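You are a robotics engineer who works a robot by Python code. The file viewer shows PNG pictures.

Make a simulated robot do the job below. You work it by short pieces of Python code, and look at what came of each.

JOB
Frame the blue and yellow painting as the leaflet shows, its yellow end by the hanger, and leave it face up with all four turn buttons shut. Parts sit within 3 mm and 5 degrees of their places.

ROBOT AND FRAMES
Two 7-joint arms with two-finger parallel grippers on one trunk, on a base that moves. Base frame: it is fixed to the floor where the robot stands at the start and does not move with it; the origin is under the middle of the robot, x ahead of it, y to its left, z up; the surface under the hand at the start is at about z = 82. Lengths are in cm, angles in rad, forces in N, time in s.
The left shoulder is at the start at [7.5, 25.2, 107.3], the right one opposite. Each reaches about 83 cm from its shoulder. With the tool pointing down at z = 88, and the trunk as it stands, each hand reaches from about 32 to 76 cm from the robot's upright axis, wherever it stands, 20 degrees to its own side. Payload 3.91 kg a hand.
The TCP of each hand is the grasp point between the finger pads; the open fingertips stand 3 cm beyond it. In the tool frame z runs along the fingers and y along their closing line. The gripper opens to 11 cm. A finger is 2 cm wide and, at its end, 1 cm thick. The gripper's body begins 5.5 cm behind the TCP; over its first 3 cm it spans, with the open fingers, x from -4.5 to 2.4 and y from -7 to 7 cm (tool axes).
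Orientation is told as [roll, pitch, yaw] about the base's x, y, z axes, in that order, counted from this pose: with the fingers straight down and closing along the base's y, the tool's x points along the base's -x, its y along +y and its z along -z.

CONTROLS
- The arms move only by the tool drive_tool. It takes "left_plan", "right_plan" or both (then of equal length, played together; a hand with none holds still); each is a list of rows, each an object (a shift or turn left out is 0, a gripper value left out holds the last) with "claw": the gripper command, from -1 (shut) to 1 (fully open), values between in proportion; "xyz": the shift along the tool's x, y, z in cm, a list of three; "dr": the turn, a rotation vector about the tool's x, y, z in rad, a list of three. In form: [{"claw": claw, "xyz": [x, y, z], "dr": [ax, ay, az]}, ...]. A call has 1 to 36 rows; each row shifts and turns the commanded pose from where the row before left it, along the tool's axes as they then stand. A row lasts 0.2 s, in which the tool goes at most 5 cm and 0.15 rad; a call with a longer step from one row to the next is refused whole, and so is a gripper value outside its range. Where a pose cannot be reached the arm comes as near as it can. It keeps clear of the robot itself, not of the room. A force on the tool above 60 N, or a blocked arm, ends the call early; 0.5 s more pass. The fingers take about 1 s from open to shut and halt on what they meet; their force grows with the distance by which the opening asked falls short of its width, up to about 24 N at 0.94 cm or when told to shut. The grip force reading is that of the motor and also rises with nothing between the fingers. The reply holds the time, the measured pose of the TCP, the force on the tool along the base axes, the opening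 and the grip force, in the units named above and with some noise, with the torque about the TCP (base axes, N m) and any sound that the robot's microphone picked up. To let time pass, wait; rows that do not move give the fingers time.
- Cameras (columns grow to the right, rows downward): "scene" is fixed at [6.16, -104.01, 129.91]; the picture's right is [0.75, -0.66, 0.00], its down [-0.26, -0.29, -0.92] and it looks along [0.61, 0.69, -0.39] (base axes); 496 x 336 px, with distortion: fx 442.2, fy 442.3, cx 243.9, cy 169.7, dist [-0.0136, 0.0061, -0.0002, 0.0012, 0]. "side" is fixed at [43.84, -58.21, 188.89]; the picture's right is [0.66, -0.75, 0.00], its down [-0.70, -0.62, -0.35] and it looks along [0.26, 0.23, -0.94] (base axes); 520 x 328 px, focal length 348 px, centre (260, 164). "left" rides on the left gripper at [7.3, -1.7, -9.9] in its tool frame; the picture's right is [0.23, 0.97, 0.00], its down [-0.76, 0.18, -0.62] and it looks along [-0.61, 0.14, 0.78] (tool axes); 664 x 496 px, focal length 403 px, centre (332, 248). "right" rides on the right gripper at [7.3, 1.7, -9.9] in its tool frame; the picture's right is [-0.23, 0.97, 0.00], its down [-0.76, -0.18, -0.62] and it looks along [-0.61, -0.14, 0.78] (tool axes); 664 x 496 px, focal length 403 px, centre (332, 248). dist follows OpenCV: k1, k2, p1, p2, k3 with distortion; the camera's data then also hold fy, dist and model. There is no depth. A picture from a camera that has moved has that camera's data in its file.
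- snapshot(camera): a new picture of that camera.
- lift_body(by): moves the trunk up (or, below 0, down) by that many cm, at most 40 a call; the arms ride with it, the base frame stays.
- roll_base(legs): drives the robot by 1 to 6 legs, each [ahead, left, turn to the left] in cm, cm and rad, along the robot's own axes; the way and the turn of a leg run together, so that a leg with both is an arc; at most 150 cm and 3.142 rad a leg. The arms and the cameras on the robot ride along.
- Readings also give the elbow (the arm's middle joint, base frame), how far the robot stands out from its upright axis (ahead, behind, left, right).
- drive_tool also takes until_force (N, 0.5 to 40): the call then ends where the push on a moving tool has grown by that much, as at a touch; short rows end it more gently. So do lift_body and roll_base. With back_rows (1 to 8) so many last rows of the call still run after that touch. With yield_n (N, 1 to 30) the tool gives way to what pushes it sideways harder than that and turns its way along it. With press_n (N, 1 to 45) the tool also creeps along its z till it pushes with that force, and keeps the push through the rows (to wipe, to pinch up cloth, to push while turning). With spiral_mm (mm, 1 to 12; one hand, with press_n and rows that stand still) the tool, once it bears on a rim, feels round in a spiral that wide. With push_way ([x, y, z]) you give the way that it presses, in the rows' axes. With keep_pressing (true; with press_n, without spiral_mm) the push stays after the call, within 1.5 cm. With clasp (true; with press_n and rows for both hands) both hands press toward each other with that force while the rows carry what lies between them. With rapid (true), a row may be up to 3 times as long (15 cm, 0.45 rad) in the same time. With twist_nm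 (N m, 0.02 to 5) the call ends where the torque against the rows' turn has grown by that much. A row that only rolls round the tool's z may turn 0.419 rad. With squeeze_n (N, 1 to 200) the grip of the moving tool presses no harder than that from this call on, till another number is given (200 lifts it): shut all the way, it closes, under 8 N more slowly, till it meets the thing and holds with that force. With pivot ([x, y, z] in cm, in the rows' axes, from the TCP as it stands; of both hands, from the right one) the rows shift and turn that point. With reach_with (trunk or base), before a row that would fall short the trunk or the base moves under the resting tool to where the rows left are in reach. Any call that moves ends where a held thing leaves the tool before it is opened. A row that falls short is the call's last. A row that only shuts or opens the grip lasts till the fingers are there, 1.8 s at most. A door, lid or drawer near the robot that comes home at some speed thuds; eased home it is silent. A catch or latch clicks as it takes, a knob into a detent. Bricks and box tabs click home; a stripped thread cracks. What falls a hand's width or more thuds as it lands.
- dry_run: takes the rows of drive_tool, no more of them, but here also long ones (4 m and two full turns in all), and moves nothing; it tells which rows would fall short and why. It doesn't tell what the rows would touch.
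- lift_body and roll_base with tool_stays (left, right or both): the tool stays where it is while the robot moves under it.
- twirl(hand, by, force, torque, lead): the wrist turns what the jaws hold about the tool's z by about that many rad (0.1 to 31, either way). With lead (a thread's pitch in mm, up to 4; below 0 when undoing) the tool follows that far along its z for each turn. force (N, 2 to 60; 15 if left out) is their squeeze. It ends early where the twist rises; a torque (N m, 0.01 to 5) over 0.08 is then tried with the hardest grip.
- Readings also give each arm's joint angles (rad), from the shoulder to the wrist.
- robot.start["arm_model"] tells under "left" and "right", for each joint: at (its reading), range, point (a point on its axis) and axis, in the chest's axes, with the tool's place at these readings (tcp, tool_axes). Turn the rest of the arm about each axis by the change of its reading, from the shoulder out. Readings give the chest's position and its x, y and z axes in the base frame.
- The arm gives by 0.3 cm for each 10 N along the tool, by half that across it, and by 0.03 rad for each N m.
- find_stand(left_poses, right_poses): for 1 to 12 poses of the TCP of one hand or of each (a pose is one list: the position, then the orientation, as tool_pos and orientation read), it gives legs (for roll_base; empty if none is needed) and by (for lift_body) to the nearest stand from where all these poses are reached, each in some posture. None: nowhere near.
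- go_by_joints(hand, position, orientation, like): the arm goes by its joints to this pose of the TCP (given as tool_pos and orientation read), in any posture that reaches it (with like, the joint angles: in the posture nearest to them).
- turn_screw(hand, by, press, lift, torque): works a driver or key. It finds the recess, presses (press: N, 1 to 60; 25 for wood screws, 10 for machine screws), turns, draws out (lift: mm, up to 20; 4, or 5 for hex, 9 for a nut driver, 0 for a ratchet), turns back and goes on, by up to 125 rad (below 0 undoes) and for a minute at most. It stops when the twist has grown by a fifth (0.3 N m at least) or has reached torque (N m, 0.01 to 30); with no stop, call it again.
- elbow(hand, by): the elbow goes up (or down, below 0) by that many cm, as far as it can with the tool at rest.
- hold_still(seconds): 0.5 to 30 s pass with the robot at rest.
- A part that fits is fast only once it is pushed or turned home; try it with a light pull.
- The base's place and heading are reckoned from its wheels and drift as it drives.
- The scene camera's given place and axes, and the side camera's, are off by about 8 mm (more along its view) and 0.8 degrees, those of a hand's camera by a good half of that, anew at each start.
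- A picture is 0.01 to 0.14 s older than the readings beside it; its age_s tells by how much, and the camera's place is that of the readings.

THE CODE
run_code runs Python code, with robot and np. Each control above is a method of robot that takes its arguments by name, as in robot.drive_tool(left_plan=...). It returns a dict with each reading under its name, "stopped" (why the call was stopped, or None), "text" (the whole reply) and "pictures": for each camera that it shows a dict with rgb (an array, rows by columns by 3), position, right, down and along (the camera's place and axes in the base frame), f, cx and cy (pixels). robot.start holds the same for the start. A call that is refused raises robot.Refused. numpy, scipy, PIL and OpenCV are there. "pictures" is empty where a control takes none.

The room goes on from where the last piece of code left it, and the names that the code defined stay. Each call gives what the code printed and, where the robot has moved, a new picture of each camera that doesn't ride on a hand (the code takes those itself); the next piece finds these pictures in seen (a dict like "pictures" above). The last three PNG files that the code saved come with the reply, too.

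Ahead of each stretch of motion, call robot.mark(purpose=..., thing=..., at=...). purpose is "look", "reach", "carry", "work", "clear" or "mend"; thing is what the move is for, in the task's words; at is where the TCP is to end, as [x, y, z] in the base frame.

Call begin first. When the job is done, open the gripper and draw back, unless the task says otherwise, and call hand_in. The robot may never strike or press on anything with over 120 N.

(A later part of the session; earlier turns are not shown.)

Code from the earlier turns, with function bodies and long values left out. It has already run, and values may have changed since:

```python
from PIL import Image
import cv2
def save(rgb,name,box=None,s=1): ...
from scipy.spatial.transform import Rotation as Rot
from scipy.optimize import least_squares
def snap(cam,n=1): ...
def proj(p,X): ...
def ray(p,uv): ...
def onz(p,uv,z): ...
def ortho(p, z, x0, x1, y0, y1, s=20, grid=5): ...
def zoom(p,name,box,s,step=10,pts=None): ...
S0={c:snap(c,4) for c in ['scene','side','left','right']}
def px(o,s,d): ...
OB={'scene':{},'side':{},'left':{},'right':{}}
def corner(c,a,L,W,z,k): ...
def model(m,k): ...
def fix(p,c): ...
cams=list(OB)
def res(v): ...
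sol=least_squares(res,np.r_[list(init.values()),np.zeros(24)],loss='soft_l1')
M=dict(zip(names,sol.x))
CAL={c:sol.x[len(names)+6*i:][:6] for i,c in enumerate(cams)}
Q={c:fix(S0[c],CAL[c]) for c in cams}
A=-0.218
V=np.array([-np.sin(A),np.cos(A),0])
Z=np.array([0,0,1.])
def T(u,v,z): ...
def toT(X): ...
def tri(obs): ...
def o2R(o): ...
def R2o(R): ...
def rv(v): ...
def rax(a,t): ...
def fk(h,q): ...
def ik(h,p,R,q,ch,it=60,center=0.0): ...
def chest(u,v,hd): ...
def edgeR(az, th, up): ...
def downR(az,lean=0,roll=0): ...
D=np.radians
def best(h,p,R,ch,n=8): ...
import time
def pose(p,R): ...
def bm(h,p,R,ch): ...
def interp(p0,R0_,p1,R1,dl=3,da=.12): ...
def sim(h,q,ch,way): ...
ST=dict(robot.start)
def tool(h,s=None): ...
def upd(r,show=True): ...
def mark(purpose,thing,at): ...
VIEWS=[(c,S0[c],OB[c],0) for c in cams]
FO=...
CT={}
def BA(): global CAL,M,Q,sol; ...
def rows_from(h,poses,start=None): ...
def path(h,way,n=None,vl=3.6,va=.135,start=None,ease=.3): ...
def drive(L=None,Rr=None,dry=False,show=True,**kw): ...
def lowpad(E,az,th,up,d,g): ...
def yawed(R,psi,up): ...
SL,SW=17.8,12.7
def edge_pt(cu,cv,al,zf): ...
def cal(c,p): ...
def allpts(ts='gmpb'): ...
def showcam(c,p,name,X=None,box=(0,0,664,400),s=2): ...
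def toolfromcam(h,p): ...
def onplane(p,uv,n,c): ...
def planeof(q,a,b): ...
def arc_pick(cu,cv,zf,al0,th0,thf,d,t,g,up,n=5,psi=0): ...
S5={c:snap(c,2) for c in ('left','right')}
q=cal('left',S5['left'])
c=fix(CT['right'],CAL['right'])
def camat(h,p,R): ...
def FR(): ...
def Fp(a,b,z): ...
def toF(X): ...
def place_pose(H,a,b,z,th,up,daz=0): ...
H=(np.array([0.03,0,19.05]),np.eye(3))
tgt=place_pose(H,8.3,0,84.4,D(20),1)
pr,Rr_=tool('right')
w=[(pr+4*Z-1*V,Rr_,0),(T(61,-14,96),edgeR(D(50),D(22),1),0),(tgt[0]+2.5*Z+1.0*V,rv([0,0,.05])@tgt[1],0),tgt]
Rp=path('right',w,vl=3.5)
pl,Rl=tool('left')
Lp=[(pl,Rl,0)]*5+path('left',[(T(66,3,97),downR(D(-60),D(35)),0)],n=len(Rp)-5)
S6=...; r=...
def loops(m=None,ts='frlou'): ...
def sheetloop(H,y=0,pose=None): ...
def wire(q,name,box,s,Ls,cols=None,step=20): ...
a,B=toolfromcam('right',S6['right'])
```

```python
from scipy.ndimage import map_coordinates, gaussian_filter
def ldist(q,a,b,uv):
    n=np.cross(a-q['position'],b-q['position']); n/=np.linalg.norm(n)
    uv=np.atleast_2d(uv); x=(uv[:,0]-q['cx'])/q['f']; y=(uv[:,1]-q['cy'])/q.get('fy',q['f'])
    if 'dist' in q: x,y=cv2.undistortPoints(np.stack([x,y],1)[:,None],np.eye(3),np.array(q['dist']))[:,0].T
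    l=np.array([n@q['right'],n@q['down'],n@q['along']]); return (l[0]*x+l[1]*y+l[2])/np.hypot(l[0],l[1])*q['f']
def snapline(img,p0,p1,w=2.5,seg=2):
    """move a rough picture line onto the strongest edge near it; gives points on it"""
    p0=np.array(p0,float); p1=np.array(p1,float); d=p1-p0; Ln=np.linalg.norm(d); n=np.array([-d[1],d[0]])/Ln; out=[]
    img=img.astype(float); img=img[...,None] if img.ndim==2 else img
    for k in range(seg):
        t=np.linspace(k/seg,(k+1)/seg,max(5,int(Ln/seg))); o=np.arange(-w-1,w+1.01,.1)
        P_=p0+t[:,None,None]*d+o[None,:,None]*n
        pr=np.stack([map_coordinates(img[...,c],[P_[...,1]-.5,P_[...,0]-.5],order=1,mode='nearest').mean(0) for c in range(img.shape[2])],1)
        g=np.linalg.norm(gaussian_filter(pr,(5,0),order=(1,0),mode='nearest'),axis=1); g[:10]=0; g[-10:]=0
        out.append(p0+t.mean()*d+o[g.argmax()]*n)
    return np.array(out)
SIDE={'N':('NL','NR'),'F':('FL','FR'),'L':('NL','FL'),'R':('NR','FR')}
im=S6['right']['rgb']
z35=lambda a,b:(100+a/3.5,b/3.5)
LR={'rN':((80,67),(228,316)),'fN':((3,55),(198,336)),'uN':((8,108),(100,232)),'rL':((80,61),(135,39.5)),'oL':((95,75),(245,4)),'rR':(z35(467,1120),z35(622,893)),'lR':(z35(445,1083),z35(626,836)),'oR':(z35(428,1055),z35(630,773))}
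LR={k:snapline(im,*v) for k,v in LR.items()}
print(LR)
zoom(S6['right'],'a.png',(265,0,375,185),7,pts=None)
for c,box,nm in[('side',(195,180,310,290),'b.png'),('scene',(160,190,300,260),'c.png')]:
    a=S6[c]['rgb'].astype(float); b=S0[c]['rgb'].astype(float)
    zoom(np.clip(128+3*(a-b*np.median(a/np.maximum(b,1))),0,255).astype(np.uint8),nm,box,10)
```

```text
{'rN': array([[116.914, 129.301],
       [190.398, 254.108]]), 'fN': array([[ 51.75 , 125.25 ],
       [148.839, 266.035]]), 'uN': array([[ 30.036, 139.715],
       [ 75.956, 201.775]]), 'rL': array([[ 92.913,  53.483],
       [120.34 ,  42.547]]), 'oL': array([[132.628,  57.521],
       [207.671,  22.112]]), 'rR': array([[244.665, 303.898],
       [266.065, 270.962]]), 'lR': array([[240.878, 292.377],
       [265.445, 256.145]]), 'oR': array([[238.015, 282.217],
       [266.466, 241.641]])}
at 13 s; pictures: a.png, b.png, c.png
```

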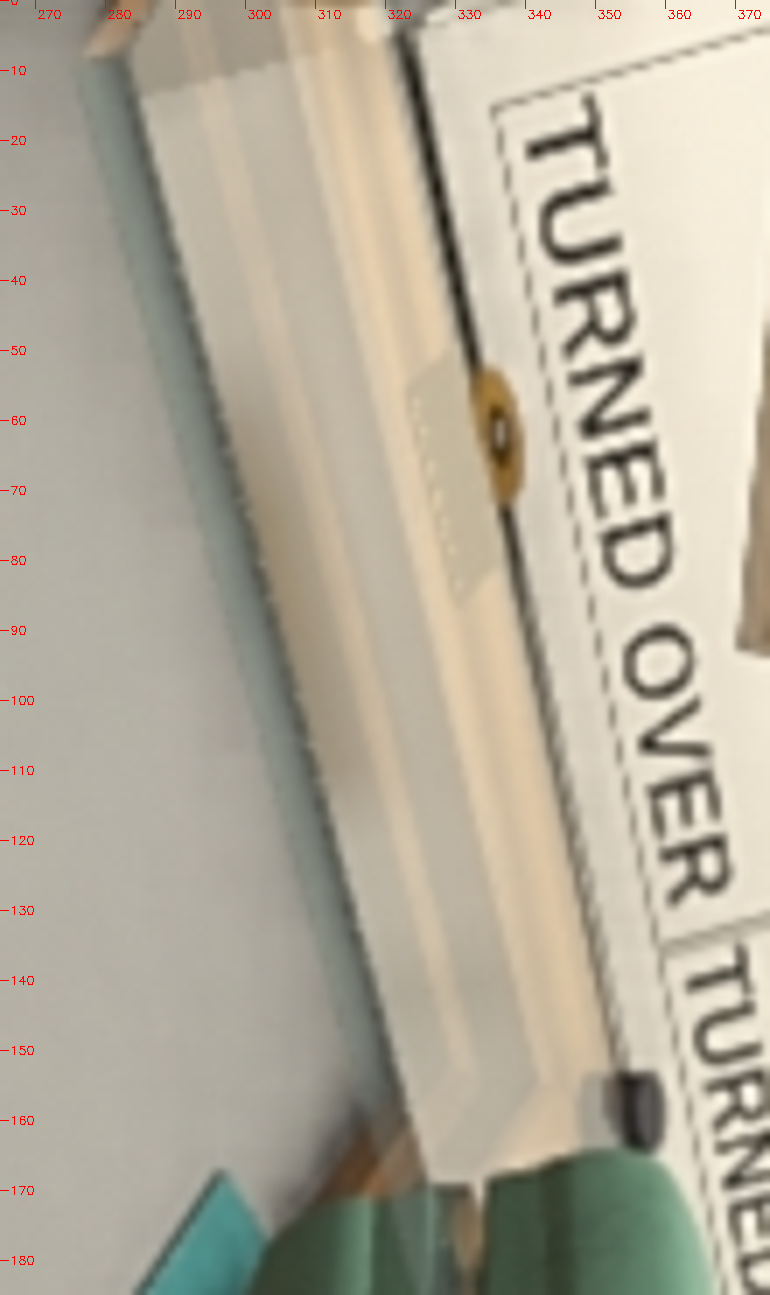

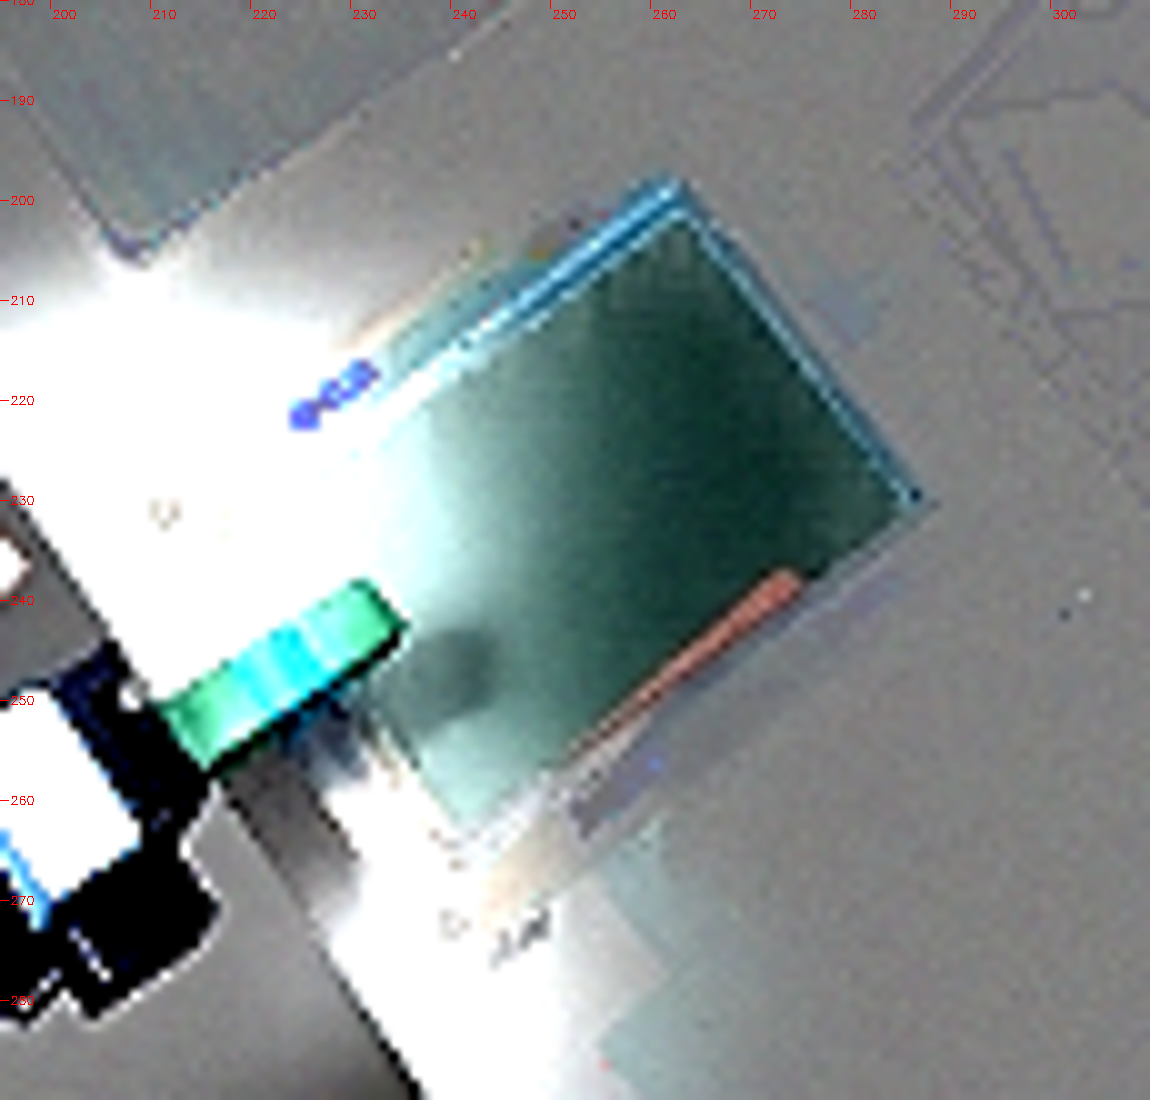

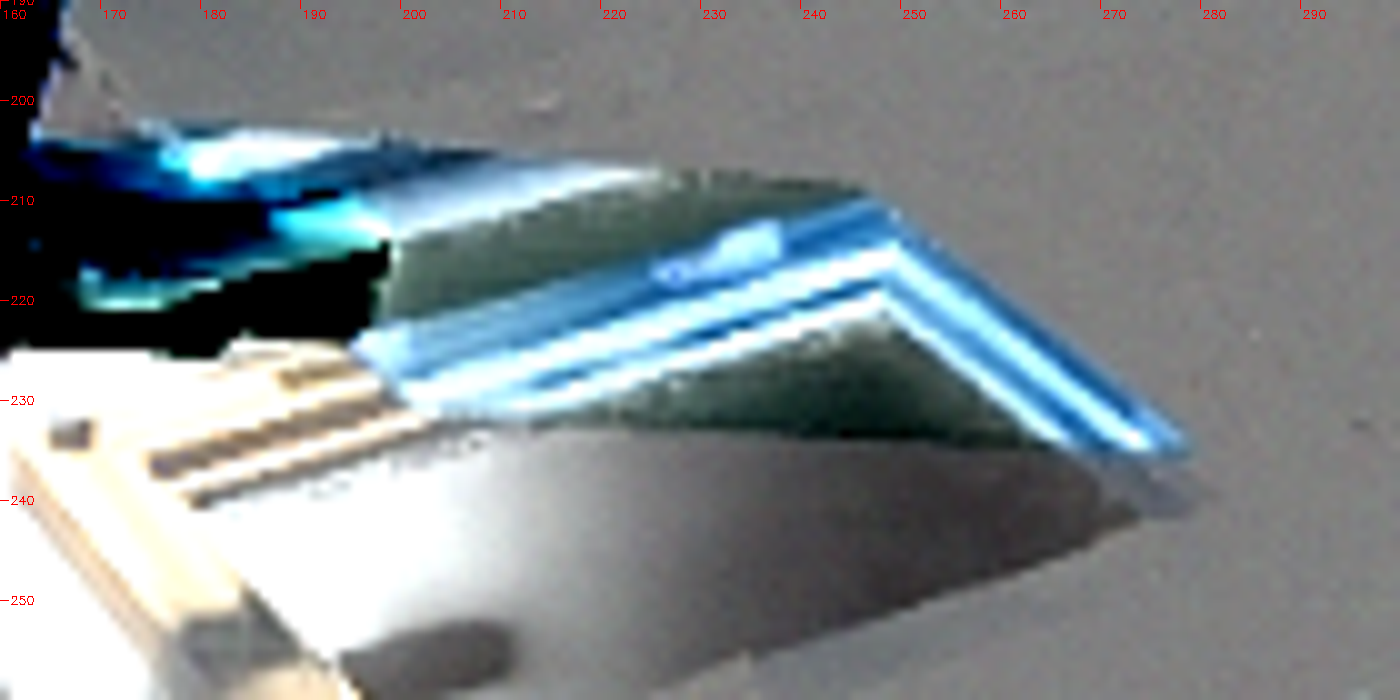

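```python
def obres(q,m,ob):
    out=[]
    for k,uv in ob.items():
        if len(k)==3: out+=list(proj(q,model(m,k))-uv)
        else: a,b=SIDE[k[1]]; out+=list(ldist(q,model(m,k[0]+a),model(m,k[0]+b),uv)*1.6)
    return np.array(out)
def autolines(q,m,keys,w=1.5,t=(.12,.88),seg=2):
    o={}
    for k in keys:
        a,b=[model(m,k[0]+x) for x in SIDE[k[1]]]; o[k]=snapline(q['rgb'],proj(q,a+(b-a)*t[0]),proj(q,a+(b-a)*t[1]),w,seg)
    return o
OB['side'].update(autolines(Q['side'],M,['fF','fL']))
OB['scene'].update(autolines(Q['scene'],M,['fF','fL','fR','fN','rN','rR','rL','rF'],1.0))
LR.update({'rFR':(341.9,154.3),'lFR':(332.9,153.1),'oFR':(329,151.7),'rF':[(306,2.9)],'kNL':(143/3,100/3),'kFR':(358,158.6)})
VIEWS.append(('right',S6['right'],LR,1))
VIEWS.append(('left',S6['left'],px((0,30),4,{'bNR':(549,132),'bFR':(1177,473),'fFL':(990,618),'uFL':(1000,570),'rNL':(52,265),'rNR':(36,484),'rFL':(888,607),'kFL':(931,643),'kFR':(732,762)}),1))
def BA(sig=.2):
    global M,CAL,Q,sol,QV
    ini=dict(M); nm=list(ini); N=len(nm); hv=[i for i,v in enumerate(VIEWS) if v[0] in FO]
    def camq(v,m,i):
        c,p,ob,stand=VIEWS[i]; q=fix(p,v[N+6*cams.index(c):][:6])
        if c in FO:
            q=fix(q,v[N+24+6*hv.index(i):][:6])
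            if stand==0:
                Rz=rv([0,0,m['oa']]); q['position']=Rz@q['position']+[m['ox'],m['oy'],0]
                for k in('right','down','along'): q[k]=Rz@q[k]
        return q
    def res(v):
        m=dict(zip(nm,v)); out=[]
        for i,(c,p,ob,stand) in enumerate(VIEWS): out+=list(obres(camq(v,m,i),m,ob)/(0.5 if c in FO else .35))
        for i,c in enumerate(cams):
            cc=v[N+6*i:][:6]; s=1 if c in('scene','side') else .55
            out+=list(cc[:3]/(np.array([.6,.6,.8])*s))+list(cc[3:]/(0.010*s))
            if c in FO: out+=list(((proj(fix(CT[c],cc),np.array([(a*m['tw'],b*5.5,m['tz']) for a,b in[(1,1),(-1,1),(1,-1),(-1,-1)]]))-FO[c])/1.2).ravel())
        out+=list((v[N+24:].reshape(-1,6)/np.array([sig]*3+[sig/60]*3)).ravel())
        out+=[m['ox']/.4,m['oy']/.4,m['oa']/.006,(m['tz']-3)/.1,(m['tw']-1)/.06,(m['L']-17.78)/.04,(m['W']-12.68)/.04]
        return np.array(out)
    sol=least_squares(res,np.r_[list(ini.values()),np.concatenate([CAL[c] for c in cams]),np.zeros(6*len(hv))],loss='soft_l1',f_scale=2,x_scale='jac',max_nfev=25)
    M=dict(zip(nm,sol.x)); sd=np.sqrt(np.diag(np.linalg.inv(sol.jac.T@sol.jac)))
    print(' | '.join('%s %.3f(%.3f)'%x for x in zip(nm,sol.x,sd)))
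    CAL={c:sol.x[N+6*i:][:6] for i,c in enumerate(cams)}; Q={c:fix(S0[c],CAL[c]) for c in cams}; print(CAL); QV=[]
    for i,(c,p,ob,stand) in enumerate(VIEWS):
        q=camq(sol.x,M,i); QV.append(q); print(c,'shift',toT(q['position']-cal(c,p)['position']).round(2),{k:obres(q,M,{k:uv}).round(1) for k,uv in ob.items() if np.abs(obres(q,M,{k:uv})).max()>0.8})
    for t in 'gmpbf': print(t,toT([M[t+'x'],M[t+'y'],M[t+'z']]),round(M[t+'a']-A,4))
t0=time.time(); BA(); print(time.time()-t0)
```

```text
L 17.786(0.032) | W 12.658(0.029) | bx 65.415(0.104) | by -19.308(0.101) | ba -0.218(0.003) | bz 83.232(0.122) | mx 81.113(0.130) | my -22.755(0.120) | ma -0.215(0.004) | mz 83.086(0.138) | px 85.359(0.134) | py -2.992(0.129) | pa -0.214(0.003) | pz 83.322(0.134) | gx 69.845(0.115) | gy 0.793(0.109) | ga -0.219(0.003) | gz 83.219(0.126) | fx 56.127(0.116) | fy -45.403(0.114) | fa -0.202(0.002) | fz 83.195(0.128) | uz 81.742(0.131) | kz 84.029(0.129) | lz 82.495(0.130) | fL 21.845(0.055) | fW 16.792(0.053) | kL 19.915(0.052) | kW 14.790(0.046) | rL 17.877(0.046) | rW 12.886(0.039) | oL 16.546(0.072) | oW 11.558(0.037) | tz 2.952(0.085) | tw 0.942(0.017) | ox 0.043(0.178) | oy -0.057(0.205) | oa 0.002(0.003)
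{'scene': array([0.426, 0.155, 0.455, 0.012, 0.015, 0.009]), 'side': array([ 0.335, -0.344, -0.221, -0.003,  0.003, -0.003]), 'left': array([ 0.19 ,  0.227,  0.162,  0.003, -0.003,  0.001]), 'right': array([-0.172, -0.03 , -0.519, -0.001,  0.001,  0.   ])}
scene shift [0. 0. 0.] {'mFR': array([0.9, 0.2]), 'rL': array([0.9, 0.7])}
side shift [0. 0. 0.] {'fF': array([-0.7,  1.1]), 'fL': array([ 2.2, -0.2])}
left shift [0.   0.01 0.  ] {}
right shift [ 0.15  0.04 -0.04] {'uNR': array([ 0.9, -0.8]), 'kFL': array([-0.1,  0.9]), 'oNL': array([-0.9,  0.6])}
left shift [ 0.02 -0.04  0.21] {}
right shift [-0.08 -0.02  0.06] {'rNR': array([-0.2, -0.8]), 'rFR': array([-0.3,  1.2])}
right shift [ 0.05 -0.06  0.01] {}
right shift [-0.08  0.13 -0.32] {'rL': array([-1.1, -0. ]), 'lFR': array([1. , 1.7])}
left shift [-0.05  0.03  0.01] {}
g [68.02  15.88  83.219] -0.0014
m [84.115 -4.674 83.086] 0.0025
p [83.986 15.54  83.322] 0.0041
b [68.042 -4.703 83.232] -0.0002
f [ 64.618 -32.189  83.195] 0.0161
5.150017976760864
at 13 s; pictures: none, as the robot has not moved
```

```python
SL,SW=17.75,12.68
def scorner(x,k,y):
    # x: far edge middle (a,b,z) in frame axes, pitch, yaw, roll
    R=rv([0,0,M['fa']+x[4]])@rv([0,x[3],0])@rv([x[5],0,0])
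    return Fp(*x[:3])+R@np.array([0 if k[0]=='F' else -SL,SW/2 if k[1]=='L' else -SW/2,y])
def fitsheet(obs,x0,prior=(.5,.5,.5,.02,.03,.02),show=True):
    def res(x):
        out=list((x-x0)/np.array(prior))
        for q,k,y,uv,sg in obs:
            if len(k)==2: out+=list((proj(q,scorner(x,k,y))-uv)/sg)
            else: out+=list(ldist(q,*[scorner(x,c,y) for c in SIDE[k]],uv)/sg)
        return np.array(out)
    s=least_squares(res,x0,loss='soft_l1',f_scale=2)
    if show: print('sheet a,b,z,pitch,yaw,roll',s.x,'sd',np.sqrt(np.diag(np.linalg.inv(s.jac.T@s.jac))),'\nres',s.fun[6:].round(1))
    return s.x
qr,ql=QV[-2],QV[-1]
def diffim(c,S,B):
    a=S[c]['rgb'].astype(float); b=B[c]['rgb'].astype(float); return a-b*np.median(a/np.maximum(b,1))
ds=diffim('side',S6,S0); dc=diffim('scene',S6,S0)
obs=[(qr,'NL',.1,(282.7,8.2),1),(qr,'NL',-.1,(275.6,9.5),1),(qr,'N',.1,[(326,168)],1),(qr,'F',.1,[(320,2),(352.9,153)],.8),(qr,'FR',.1,(353.5,157),1.5),
 (ql,'L',-.1,snapline(ql['rgb'],(25,181.5),(75,184),2,1),.6),(ql,'L',-.1,snapline(ql['rgb'],(152,187.5),(180,188.7),2,1),.6),(ql,'R',.1,snapline(ql['rgb'],(60,217.7),(165,217.7),2),.6),(ql,'FR',.1,(170.5,217.7),1.2),
 (Q['side'],'FL',0,(261.9,197.2),.5),(Q['side'],'FR',0,(288.3,230.4),.5),(Q['side'],'R',-.1,[(262,250.6)],.5),
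 (Q['scene'],'L',.1,snapline(dc,(227,206.8),(243,208.3),1,1),.4),(Q['scene'],'L',.1,snapline(dc,(182,203),(222,206.5),1,1),.4),(Q['scene'],'R',-.1,snapline(dc,(220,232.4),(260,235),1.2),.4),(Q['scene'],'F',.1,snapline(dc,(252,212.5),(277,233),.8),.4)]
xs=fitsheet(obs,np.array([8.3,0,84.4,D(20),0,0]))
print(toF(np.array([scorner(xs,k,0) for k in('FL','FR','NL','NR')])))
```

```text
sheet a,b,z,pitch,yaw,roll [ 8.288  0.024 84.38   0.345 -0.011 -0.003] sd [0.083 0.075 0.048 0.002 0.004 0.004] 
res [ 0.2 -0.3 -0.3  0.5 -0.2  0.7  0.4  0.3 -0.5 -1.5  0.5  0.7  0.9  1.2 -0.2  0.8  1.7 -1.8  1.6  2.6 -2.  -0.   0.5  0.4 -0.1  0.8]
[[ 8.349  6.363 84.36 ]
 [ 8.226 -6.316 84.4  ]
 [-8.352  6.545 90.367]
 [-8.476 -6.134 90.407]]
at 13 s; pictures: none, as the robot has not moved
```

```python
def sR(x): return rv([0,0,M['fa']+x[4]])@rv([0,x[3],0])@rv([x[5],0,0])
def tool_for(x_now,x_new,pose=None):
    p,R=pose or tool('right'); dR=sR(x_new)@sR(x_now).T
    return (Fp(*x_new[:3])+dR@(p-Fp(*x_now[:3])),dR@R,0)
def sheet_from(x_old,pose_old,pose_new=None):
    p1,R1=pose_new or tool('right'); dR=R1@pose_old[1].T
    o=toF(p1+dR@(Fp(*x_old[:3])-pose_old[0])); e=Rot.from_matrix(dR@sR(x_old)).as_euler('ZYX'); return np.r_[o,e[1],e[0]-M['fa'],e[2]]
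pose6=tool('right')
w=[tool_for(xs,np.array([8.5,0,83.0,D(19),-.001,0])),tool_for(xs,np.array([8.72,0,82.72,D(19),-.001,0]))]
mark('carry','glass',w[-1][0])
r=drive(Rr=path('right',w,n=6),until_force=4)
xp=sheet_from(xs,pose6); print(xp)
S7={c:snap(c,3) for c in cams}
def sloop(x,y=0): return np.array([scorner(x,k,y) for k in('NL','FL','FR','NR')])
def withimg(q,p): q=dict(q); q['rgb']=p['rgb']; return q
wire(withimg(ql,S7['left']),'a.png',(0,60,270,250),5,[sloop(xp)])
zoom(S7['right'],'b.png',(265,0,375,185),7)
a=zoom(np.clip(128+3*diffim('side',S7,S0),0,255).astype(np.uint8),None,(230,185,300,265),10,pts=proj(Q['side'],sloop(xp)))
b=zoom(np.clip(128+3*diffim('scene',S7,S0),0,255).astype(np.uint8),None,(220,185,300,265),10,pts=proj(Q['scene'],sloop(xp)))
Image.fromarray(np.hstack([a,b])).save('c.png')
```

```text
t 15.0 stopped: None
  left T [66.14  3.11 96.83] o [0.001, -0.609, -1.27] F [-0.3, 0.5, -0.3] M [-0.01, 0.02, 0.02] gap 0.01 grip 19.4 q [ 2.18  0.03 -1.49  1.48 -1.72  1.08 -2.77]
  right T [ 55.25 -32.57  89.35] o [1.254, 0.001, -1.759] F [-0.6, -0.5, 1.2] M [0.11, -0.32, 0.06] gap 0.08 grip 24.0 q [-0.48  0.75  0.91  2.35  0.82 -0.42  1.87]
[ 8.736 -0.115 83.006  0.318  0.002 -0.003]
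at 15 s; pictures: scene, side, a.png, b.png, c.png
```

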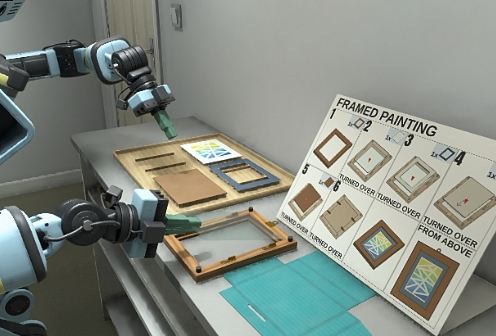

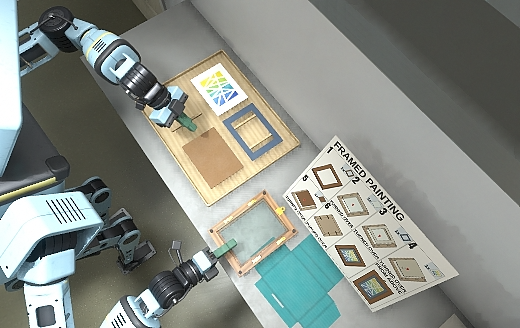

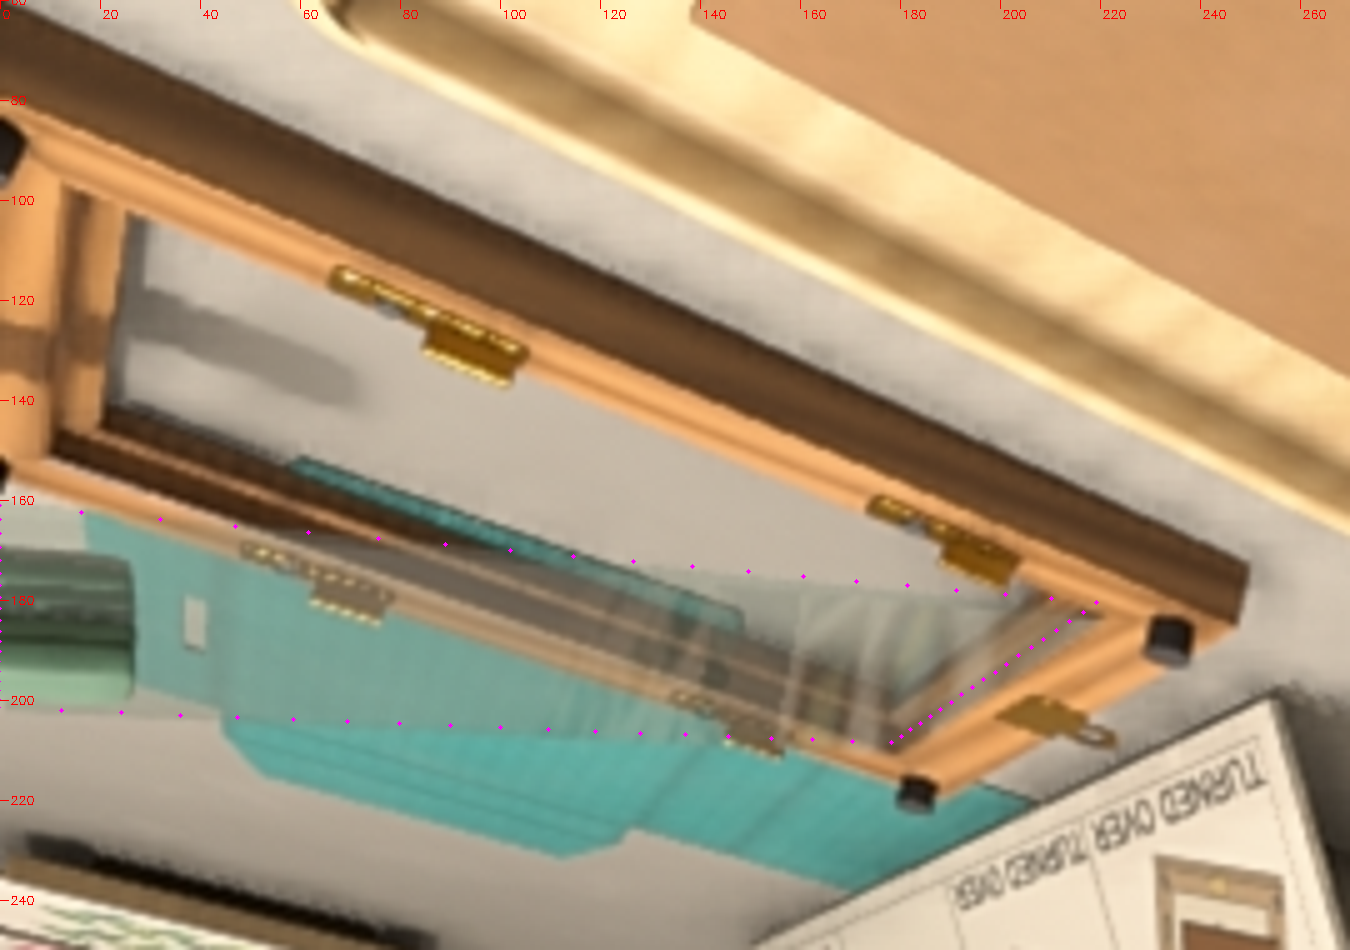

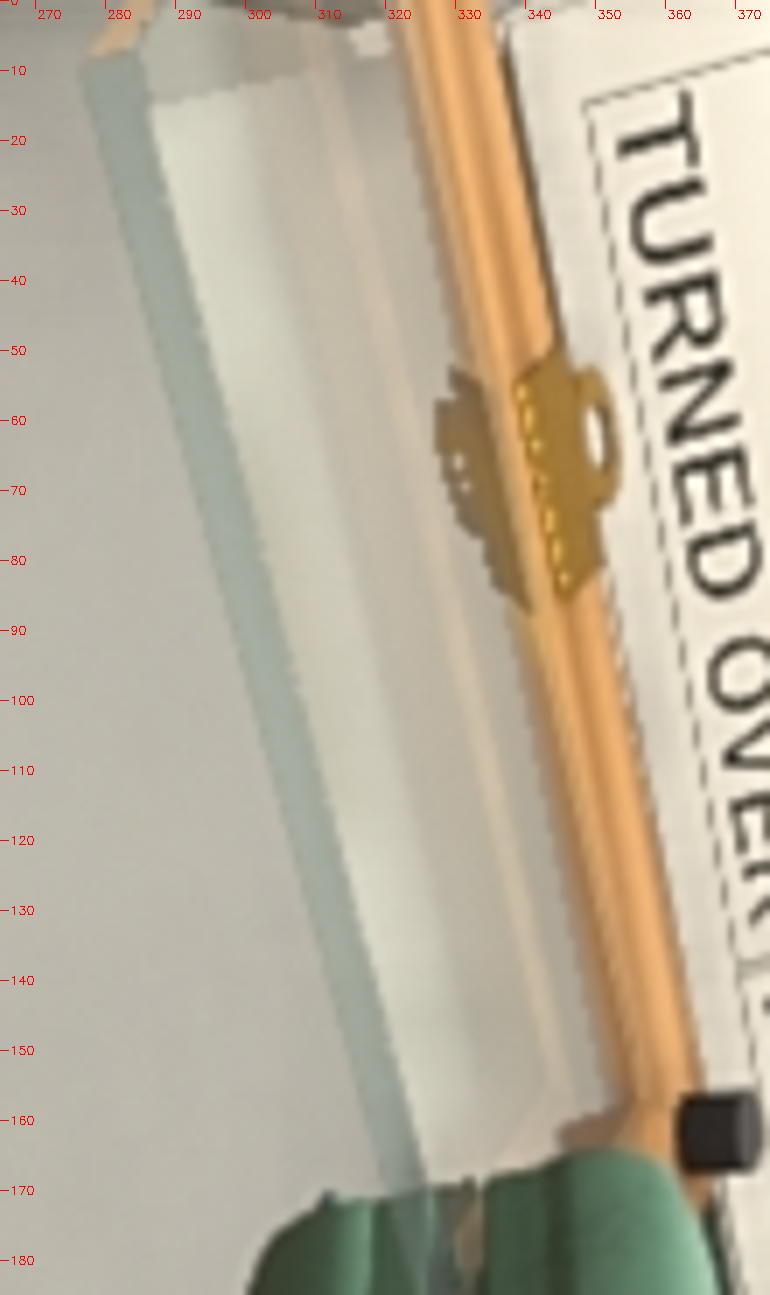

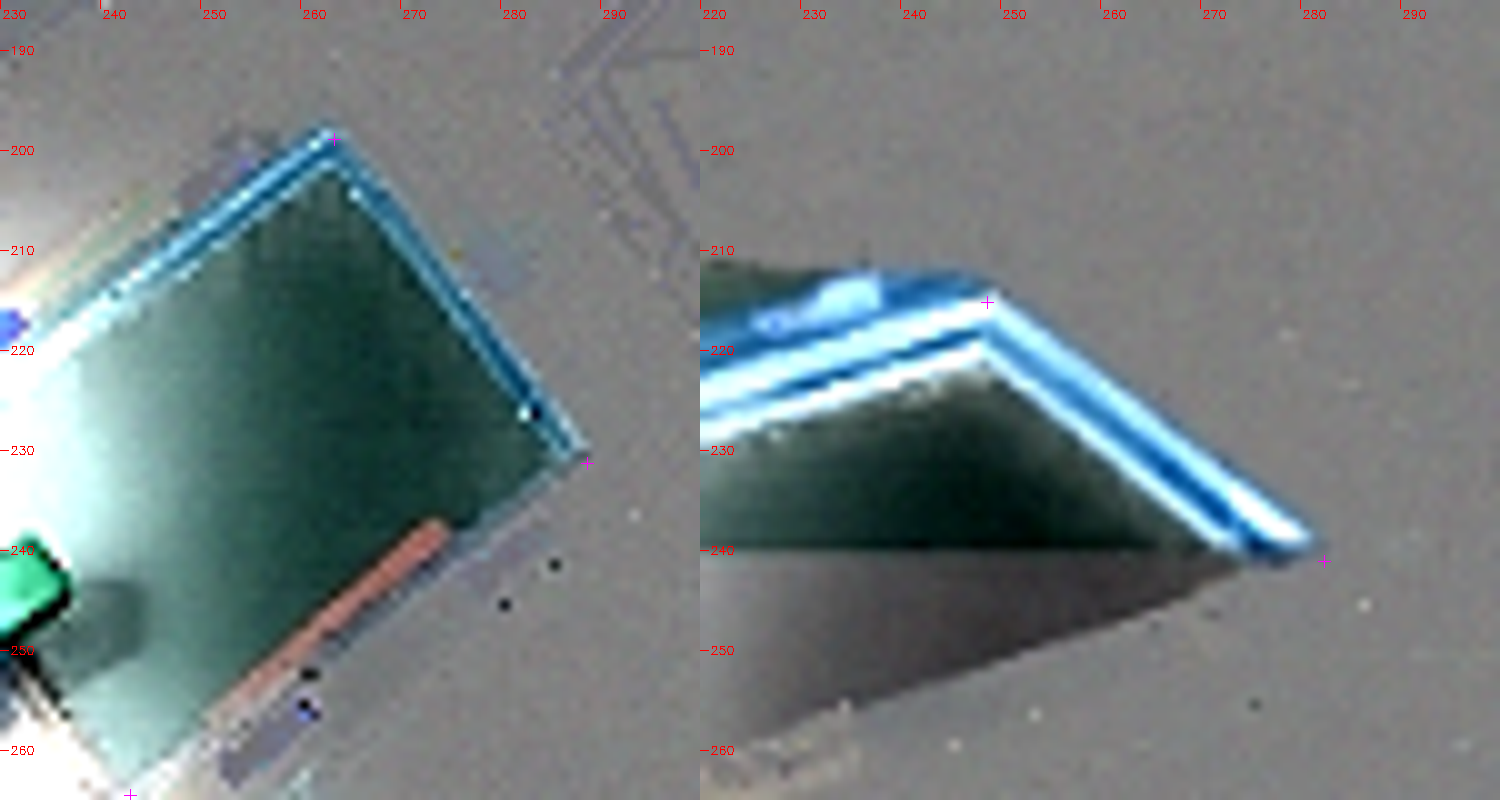

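```python
ds=diffim('side',S7,S0); dc=diffim('scene',S7,S0); l7=withimg(ql,S7['left'])
obs=[(l7,'L',-.1,snapline(l7['rgb'],(62,167),(95,170),2,1),.6),(l7,'L',-.1,snapline(l7['rgb'],(135,173),(178,176.7),2,1),.6),(l7,'R',.1,snapline(l7['rgb'],(50,204),(140,208),2),.6),
 (Q['side'],'FL',0,(262.9,197.5),.5),(Q['side'],'FR',0,(288.9,230.4),.5),(Q['side'],'R',-.1,[(262,250.6)],.5),
 (Q['scene'],'L',.1,snapline(dc,(205,210),(245,212.5),1,1),.4),(Q['scene'],'R',-.1,snapline(dc,(220,240),(262,240.3),1.2),.4),(Q['scene'],'F',.1,snapline(dc,(252,216),(279,237),.8),.4)]
xs7=fitsheet(obs,xp,prior=(.3,.3,.3,.02,.005,.02))
print(toF(sloop(xs7)))
r=robot.dry_run(right_plan=[{'xyz':[0,0,0]}]); print(r.keys())
```

```text
sheet a,b,z,pitch,yaw,roll [ 8.81   0.095 83.17   0.324  0.005  0.014] sd [0.102 0.072 0.099 0.007 0.005 0.005] 
res [ 0.5 -0.9 -0.6  0.9  0.8  0.9 -0.9  0.3  1.2 -1.5  0.6 -0.3  0.6  0.2]
[[-8.02   6.352 88.902]
 [ 8.808  6.434 83.256]
 [ 8.812 -6.245 83.084]
 [-8.016 -6.327 88.73 ]]
dict_keys(['stopped', 'text', 'every row is in reach', 'pictures'])
at 15 s; pictures: scene, side
```

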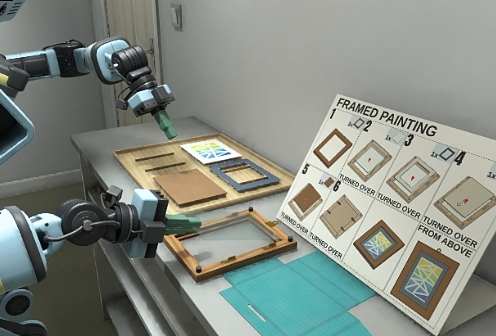

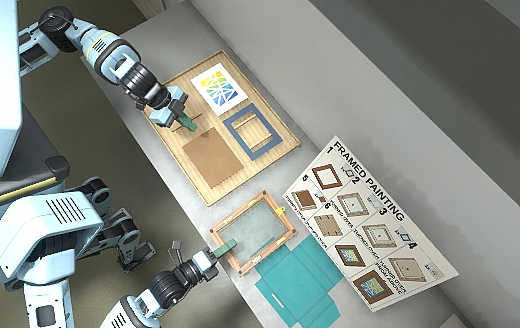

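```python
w=[tool_for(xs7,xs7+np.array([-.08,-.16,0,0,-.006,0]))]
mark('carry','glass',w[-1][0])
pose7=tool('right')
r=drive(Rr=path('right',w,n=2))
xp=sheet_from(xs,pose6); print(xp, 'M table',toT(ST['right_moment']))
def look3(B,xp):
    S={c:snap(c,3) for c in cams}
    wire(withimg(ql,S['left']),'a.png',(0,60,270,250),5,[sloop(xp)])
    zoom(S['right'],'b.png',(265,0,400,185),7)
    a=zoom(np.clip(128+3*diffim('side',S,B),0,255).astype(np.uint8),None,(230,185,300,265),10,pts=proj(Q['side'],sloop(xp)))
    b=zoom(np.clip(128+3*diffim('scene',S,B),0,255).astype(np.uint8),None,(220,185,300,265),10,pts=proj(Q['scene'],sloop(xp)))
    Image.fromarray(np.hstack([a,b])).save('c.png'); return S
S8=look3(S0,xp)
```

```text
t 15.8 stopped: None
  left T [66.15  3.11 96.82] o [0.001, -0.609, -1.27] F [-0.9, 0.1, 0.9] M [-0.01, 0.0, -0.03] gap 0.01 grip 18.5 q [ 2.18  0.03 -1.49  1.48 -1.72  1.08 -2.77]
  right T [ 55.18 -32.57  89.28] o [1.251, 0.003, -1.765] F [1.1, 0.7, 1.4] M [0.08, -0.37, 0.11] gap 0.09 grip 23.5 q [-0.47  0.75  0.91  2.35  0.82 -0.43  1.88]
[ 8.644 -0.205 82.882  0.321 -0.003 -0.001] M table [ 0.158 -0.344  0.11 ]
at 16 s; pictures: scene, side, a.png, b.png, c.png
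```

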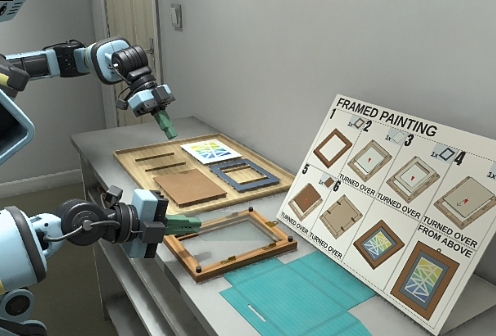

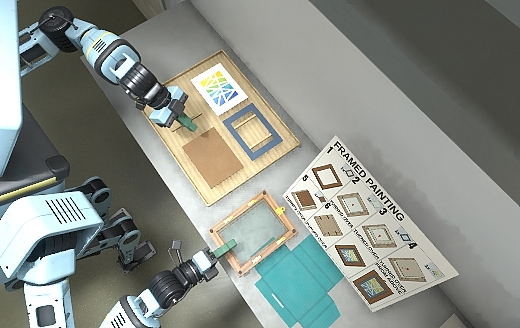

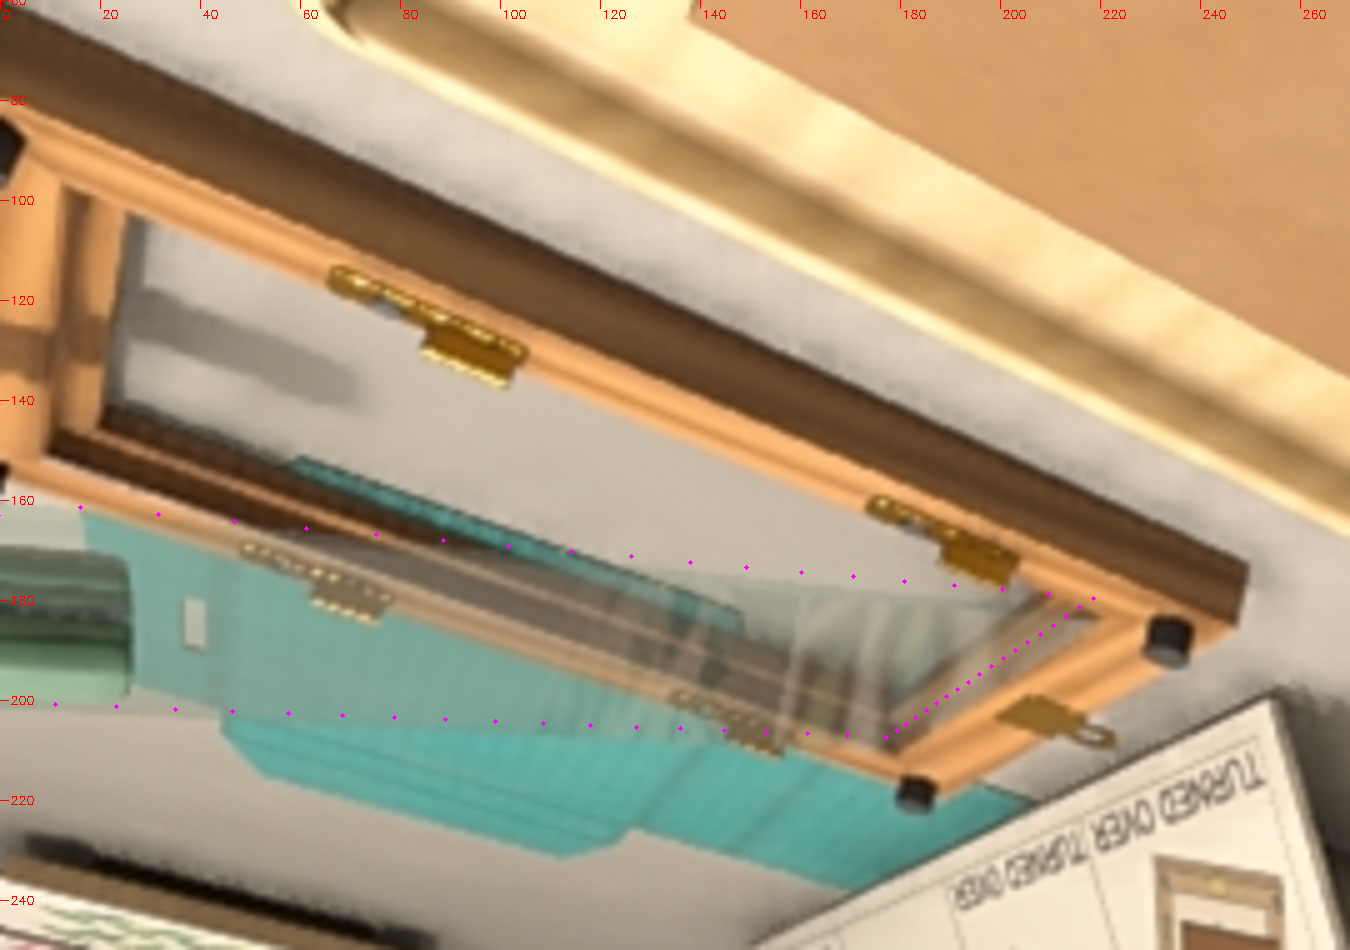

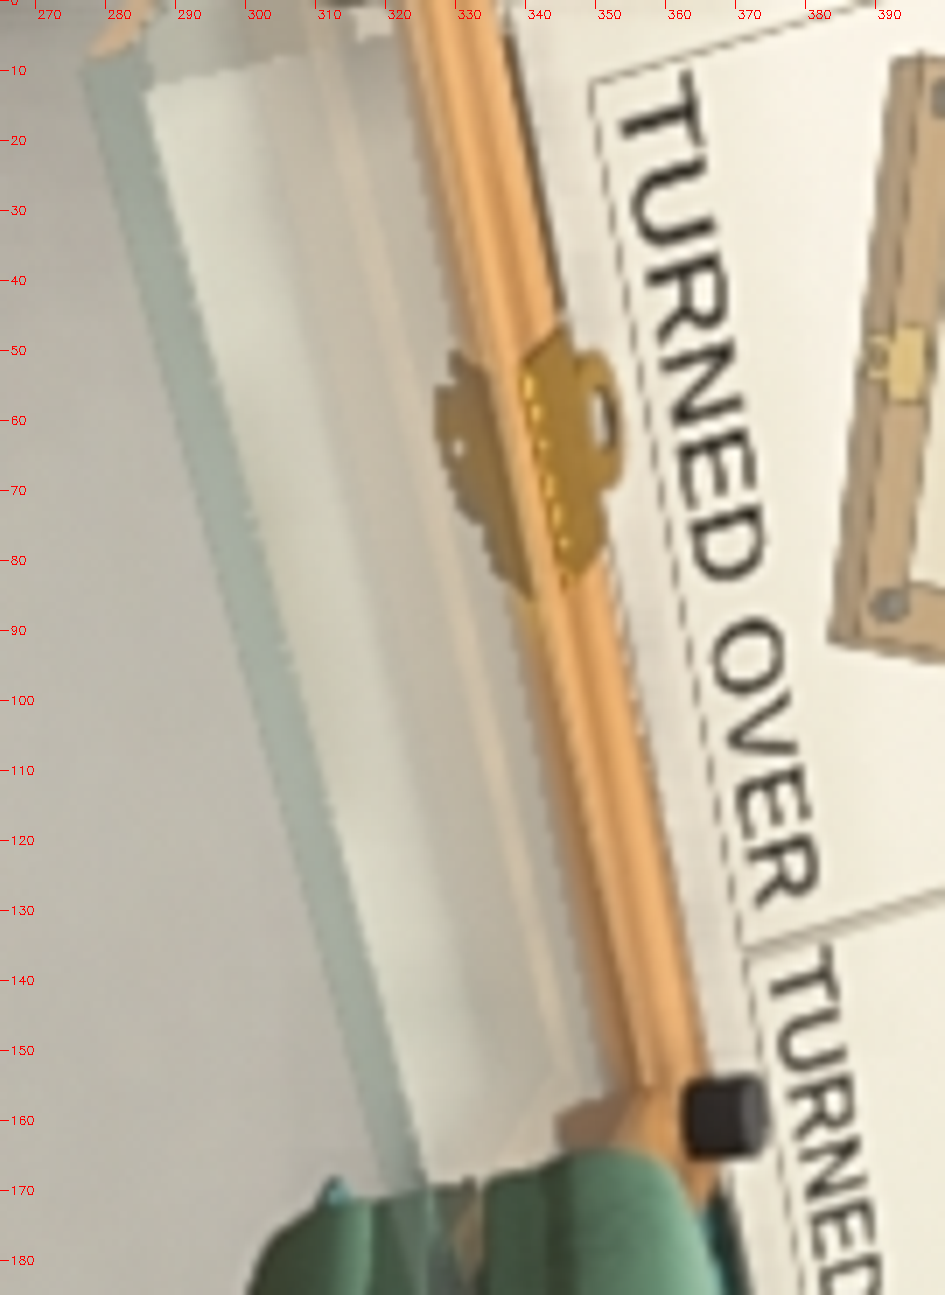

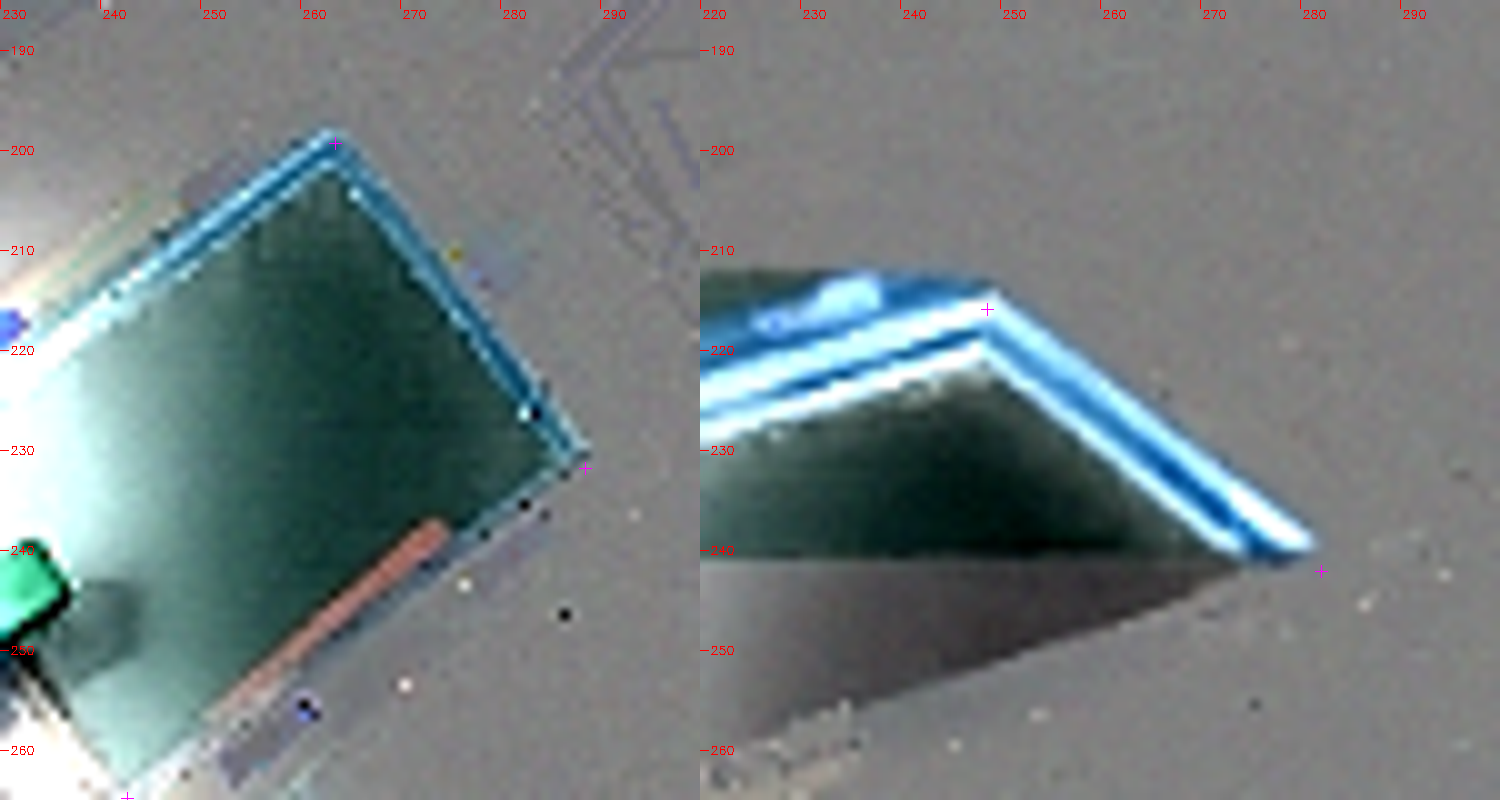

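```python
w=[tool_for(xs7,xs7+np.array(d)) for d in ([0,-.04,.35,0,0,0],[-.03,-.12,.35,0,0,0],[-.03,-.12,.15,0,0,0],[-.03,-.10,0.02,0,0,0])]
mark('carry','glass',w[-1][0])
r=drive(Rr=w)
xp=sheet_from(xs,pose6); print(xp, 'M table',toT(ST['right_moment']))
S8=look3(S0,xp)
```

```text
t 16.9 stopped: None
  left T [66.17  3.09 96.82] o [0.001, -0.609, -1.27] F [0.8, 0.1, -0.7] M [-0.03, 0.0, -0.02] gap 0.01 grip 19.3 q [ 2.18  0.03 -1.49  1.48 -1.72  1.08 -2.77]
  right T [ 55.16 -32.64  89.28] o [1.24, -0.002, -1.77] F [-0.2, 0.9, -0.3] M [0.0, 0.08, 0.02] gap 0.08 grip 24.1 q [-0.48  0.75  0.92  2.35  0.82 -0.44  1.88]
[ 8.548 -0.405 82.684  0.332 -0.01  -0.006] M table [-0.017  0.078  0.02 ]
at 17 s; pictures: scene, side, a.png, b.png, c.png
```

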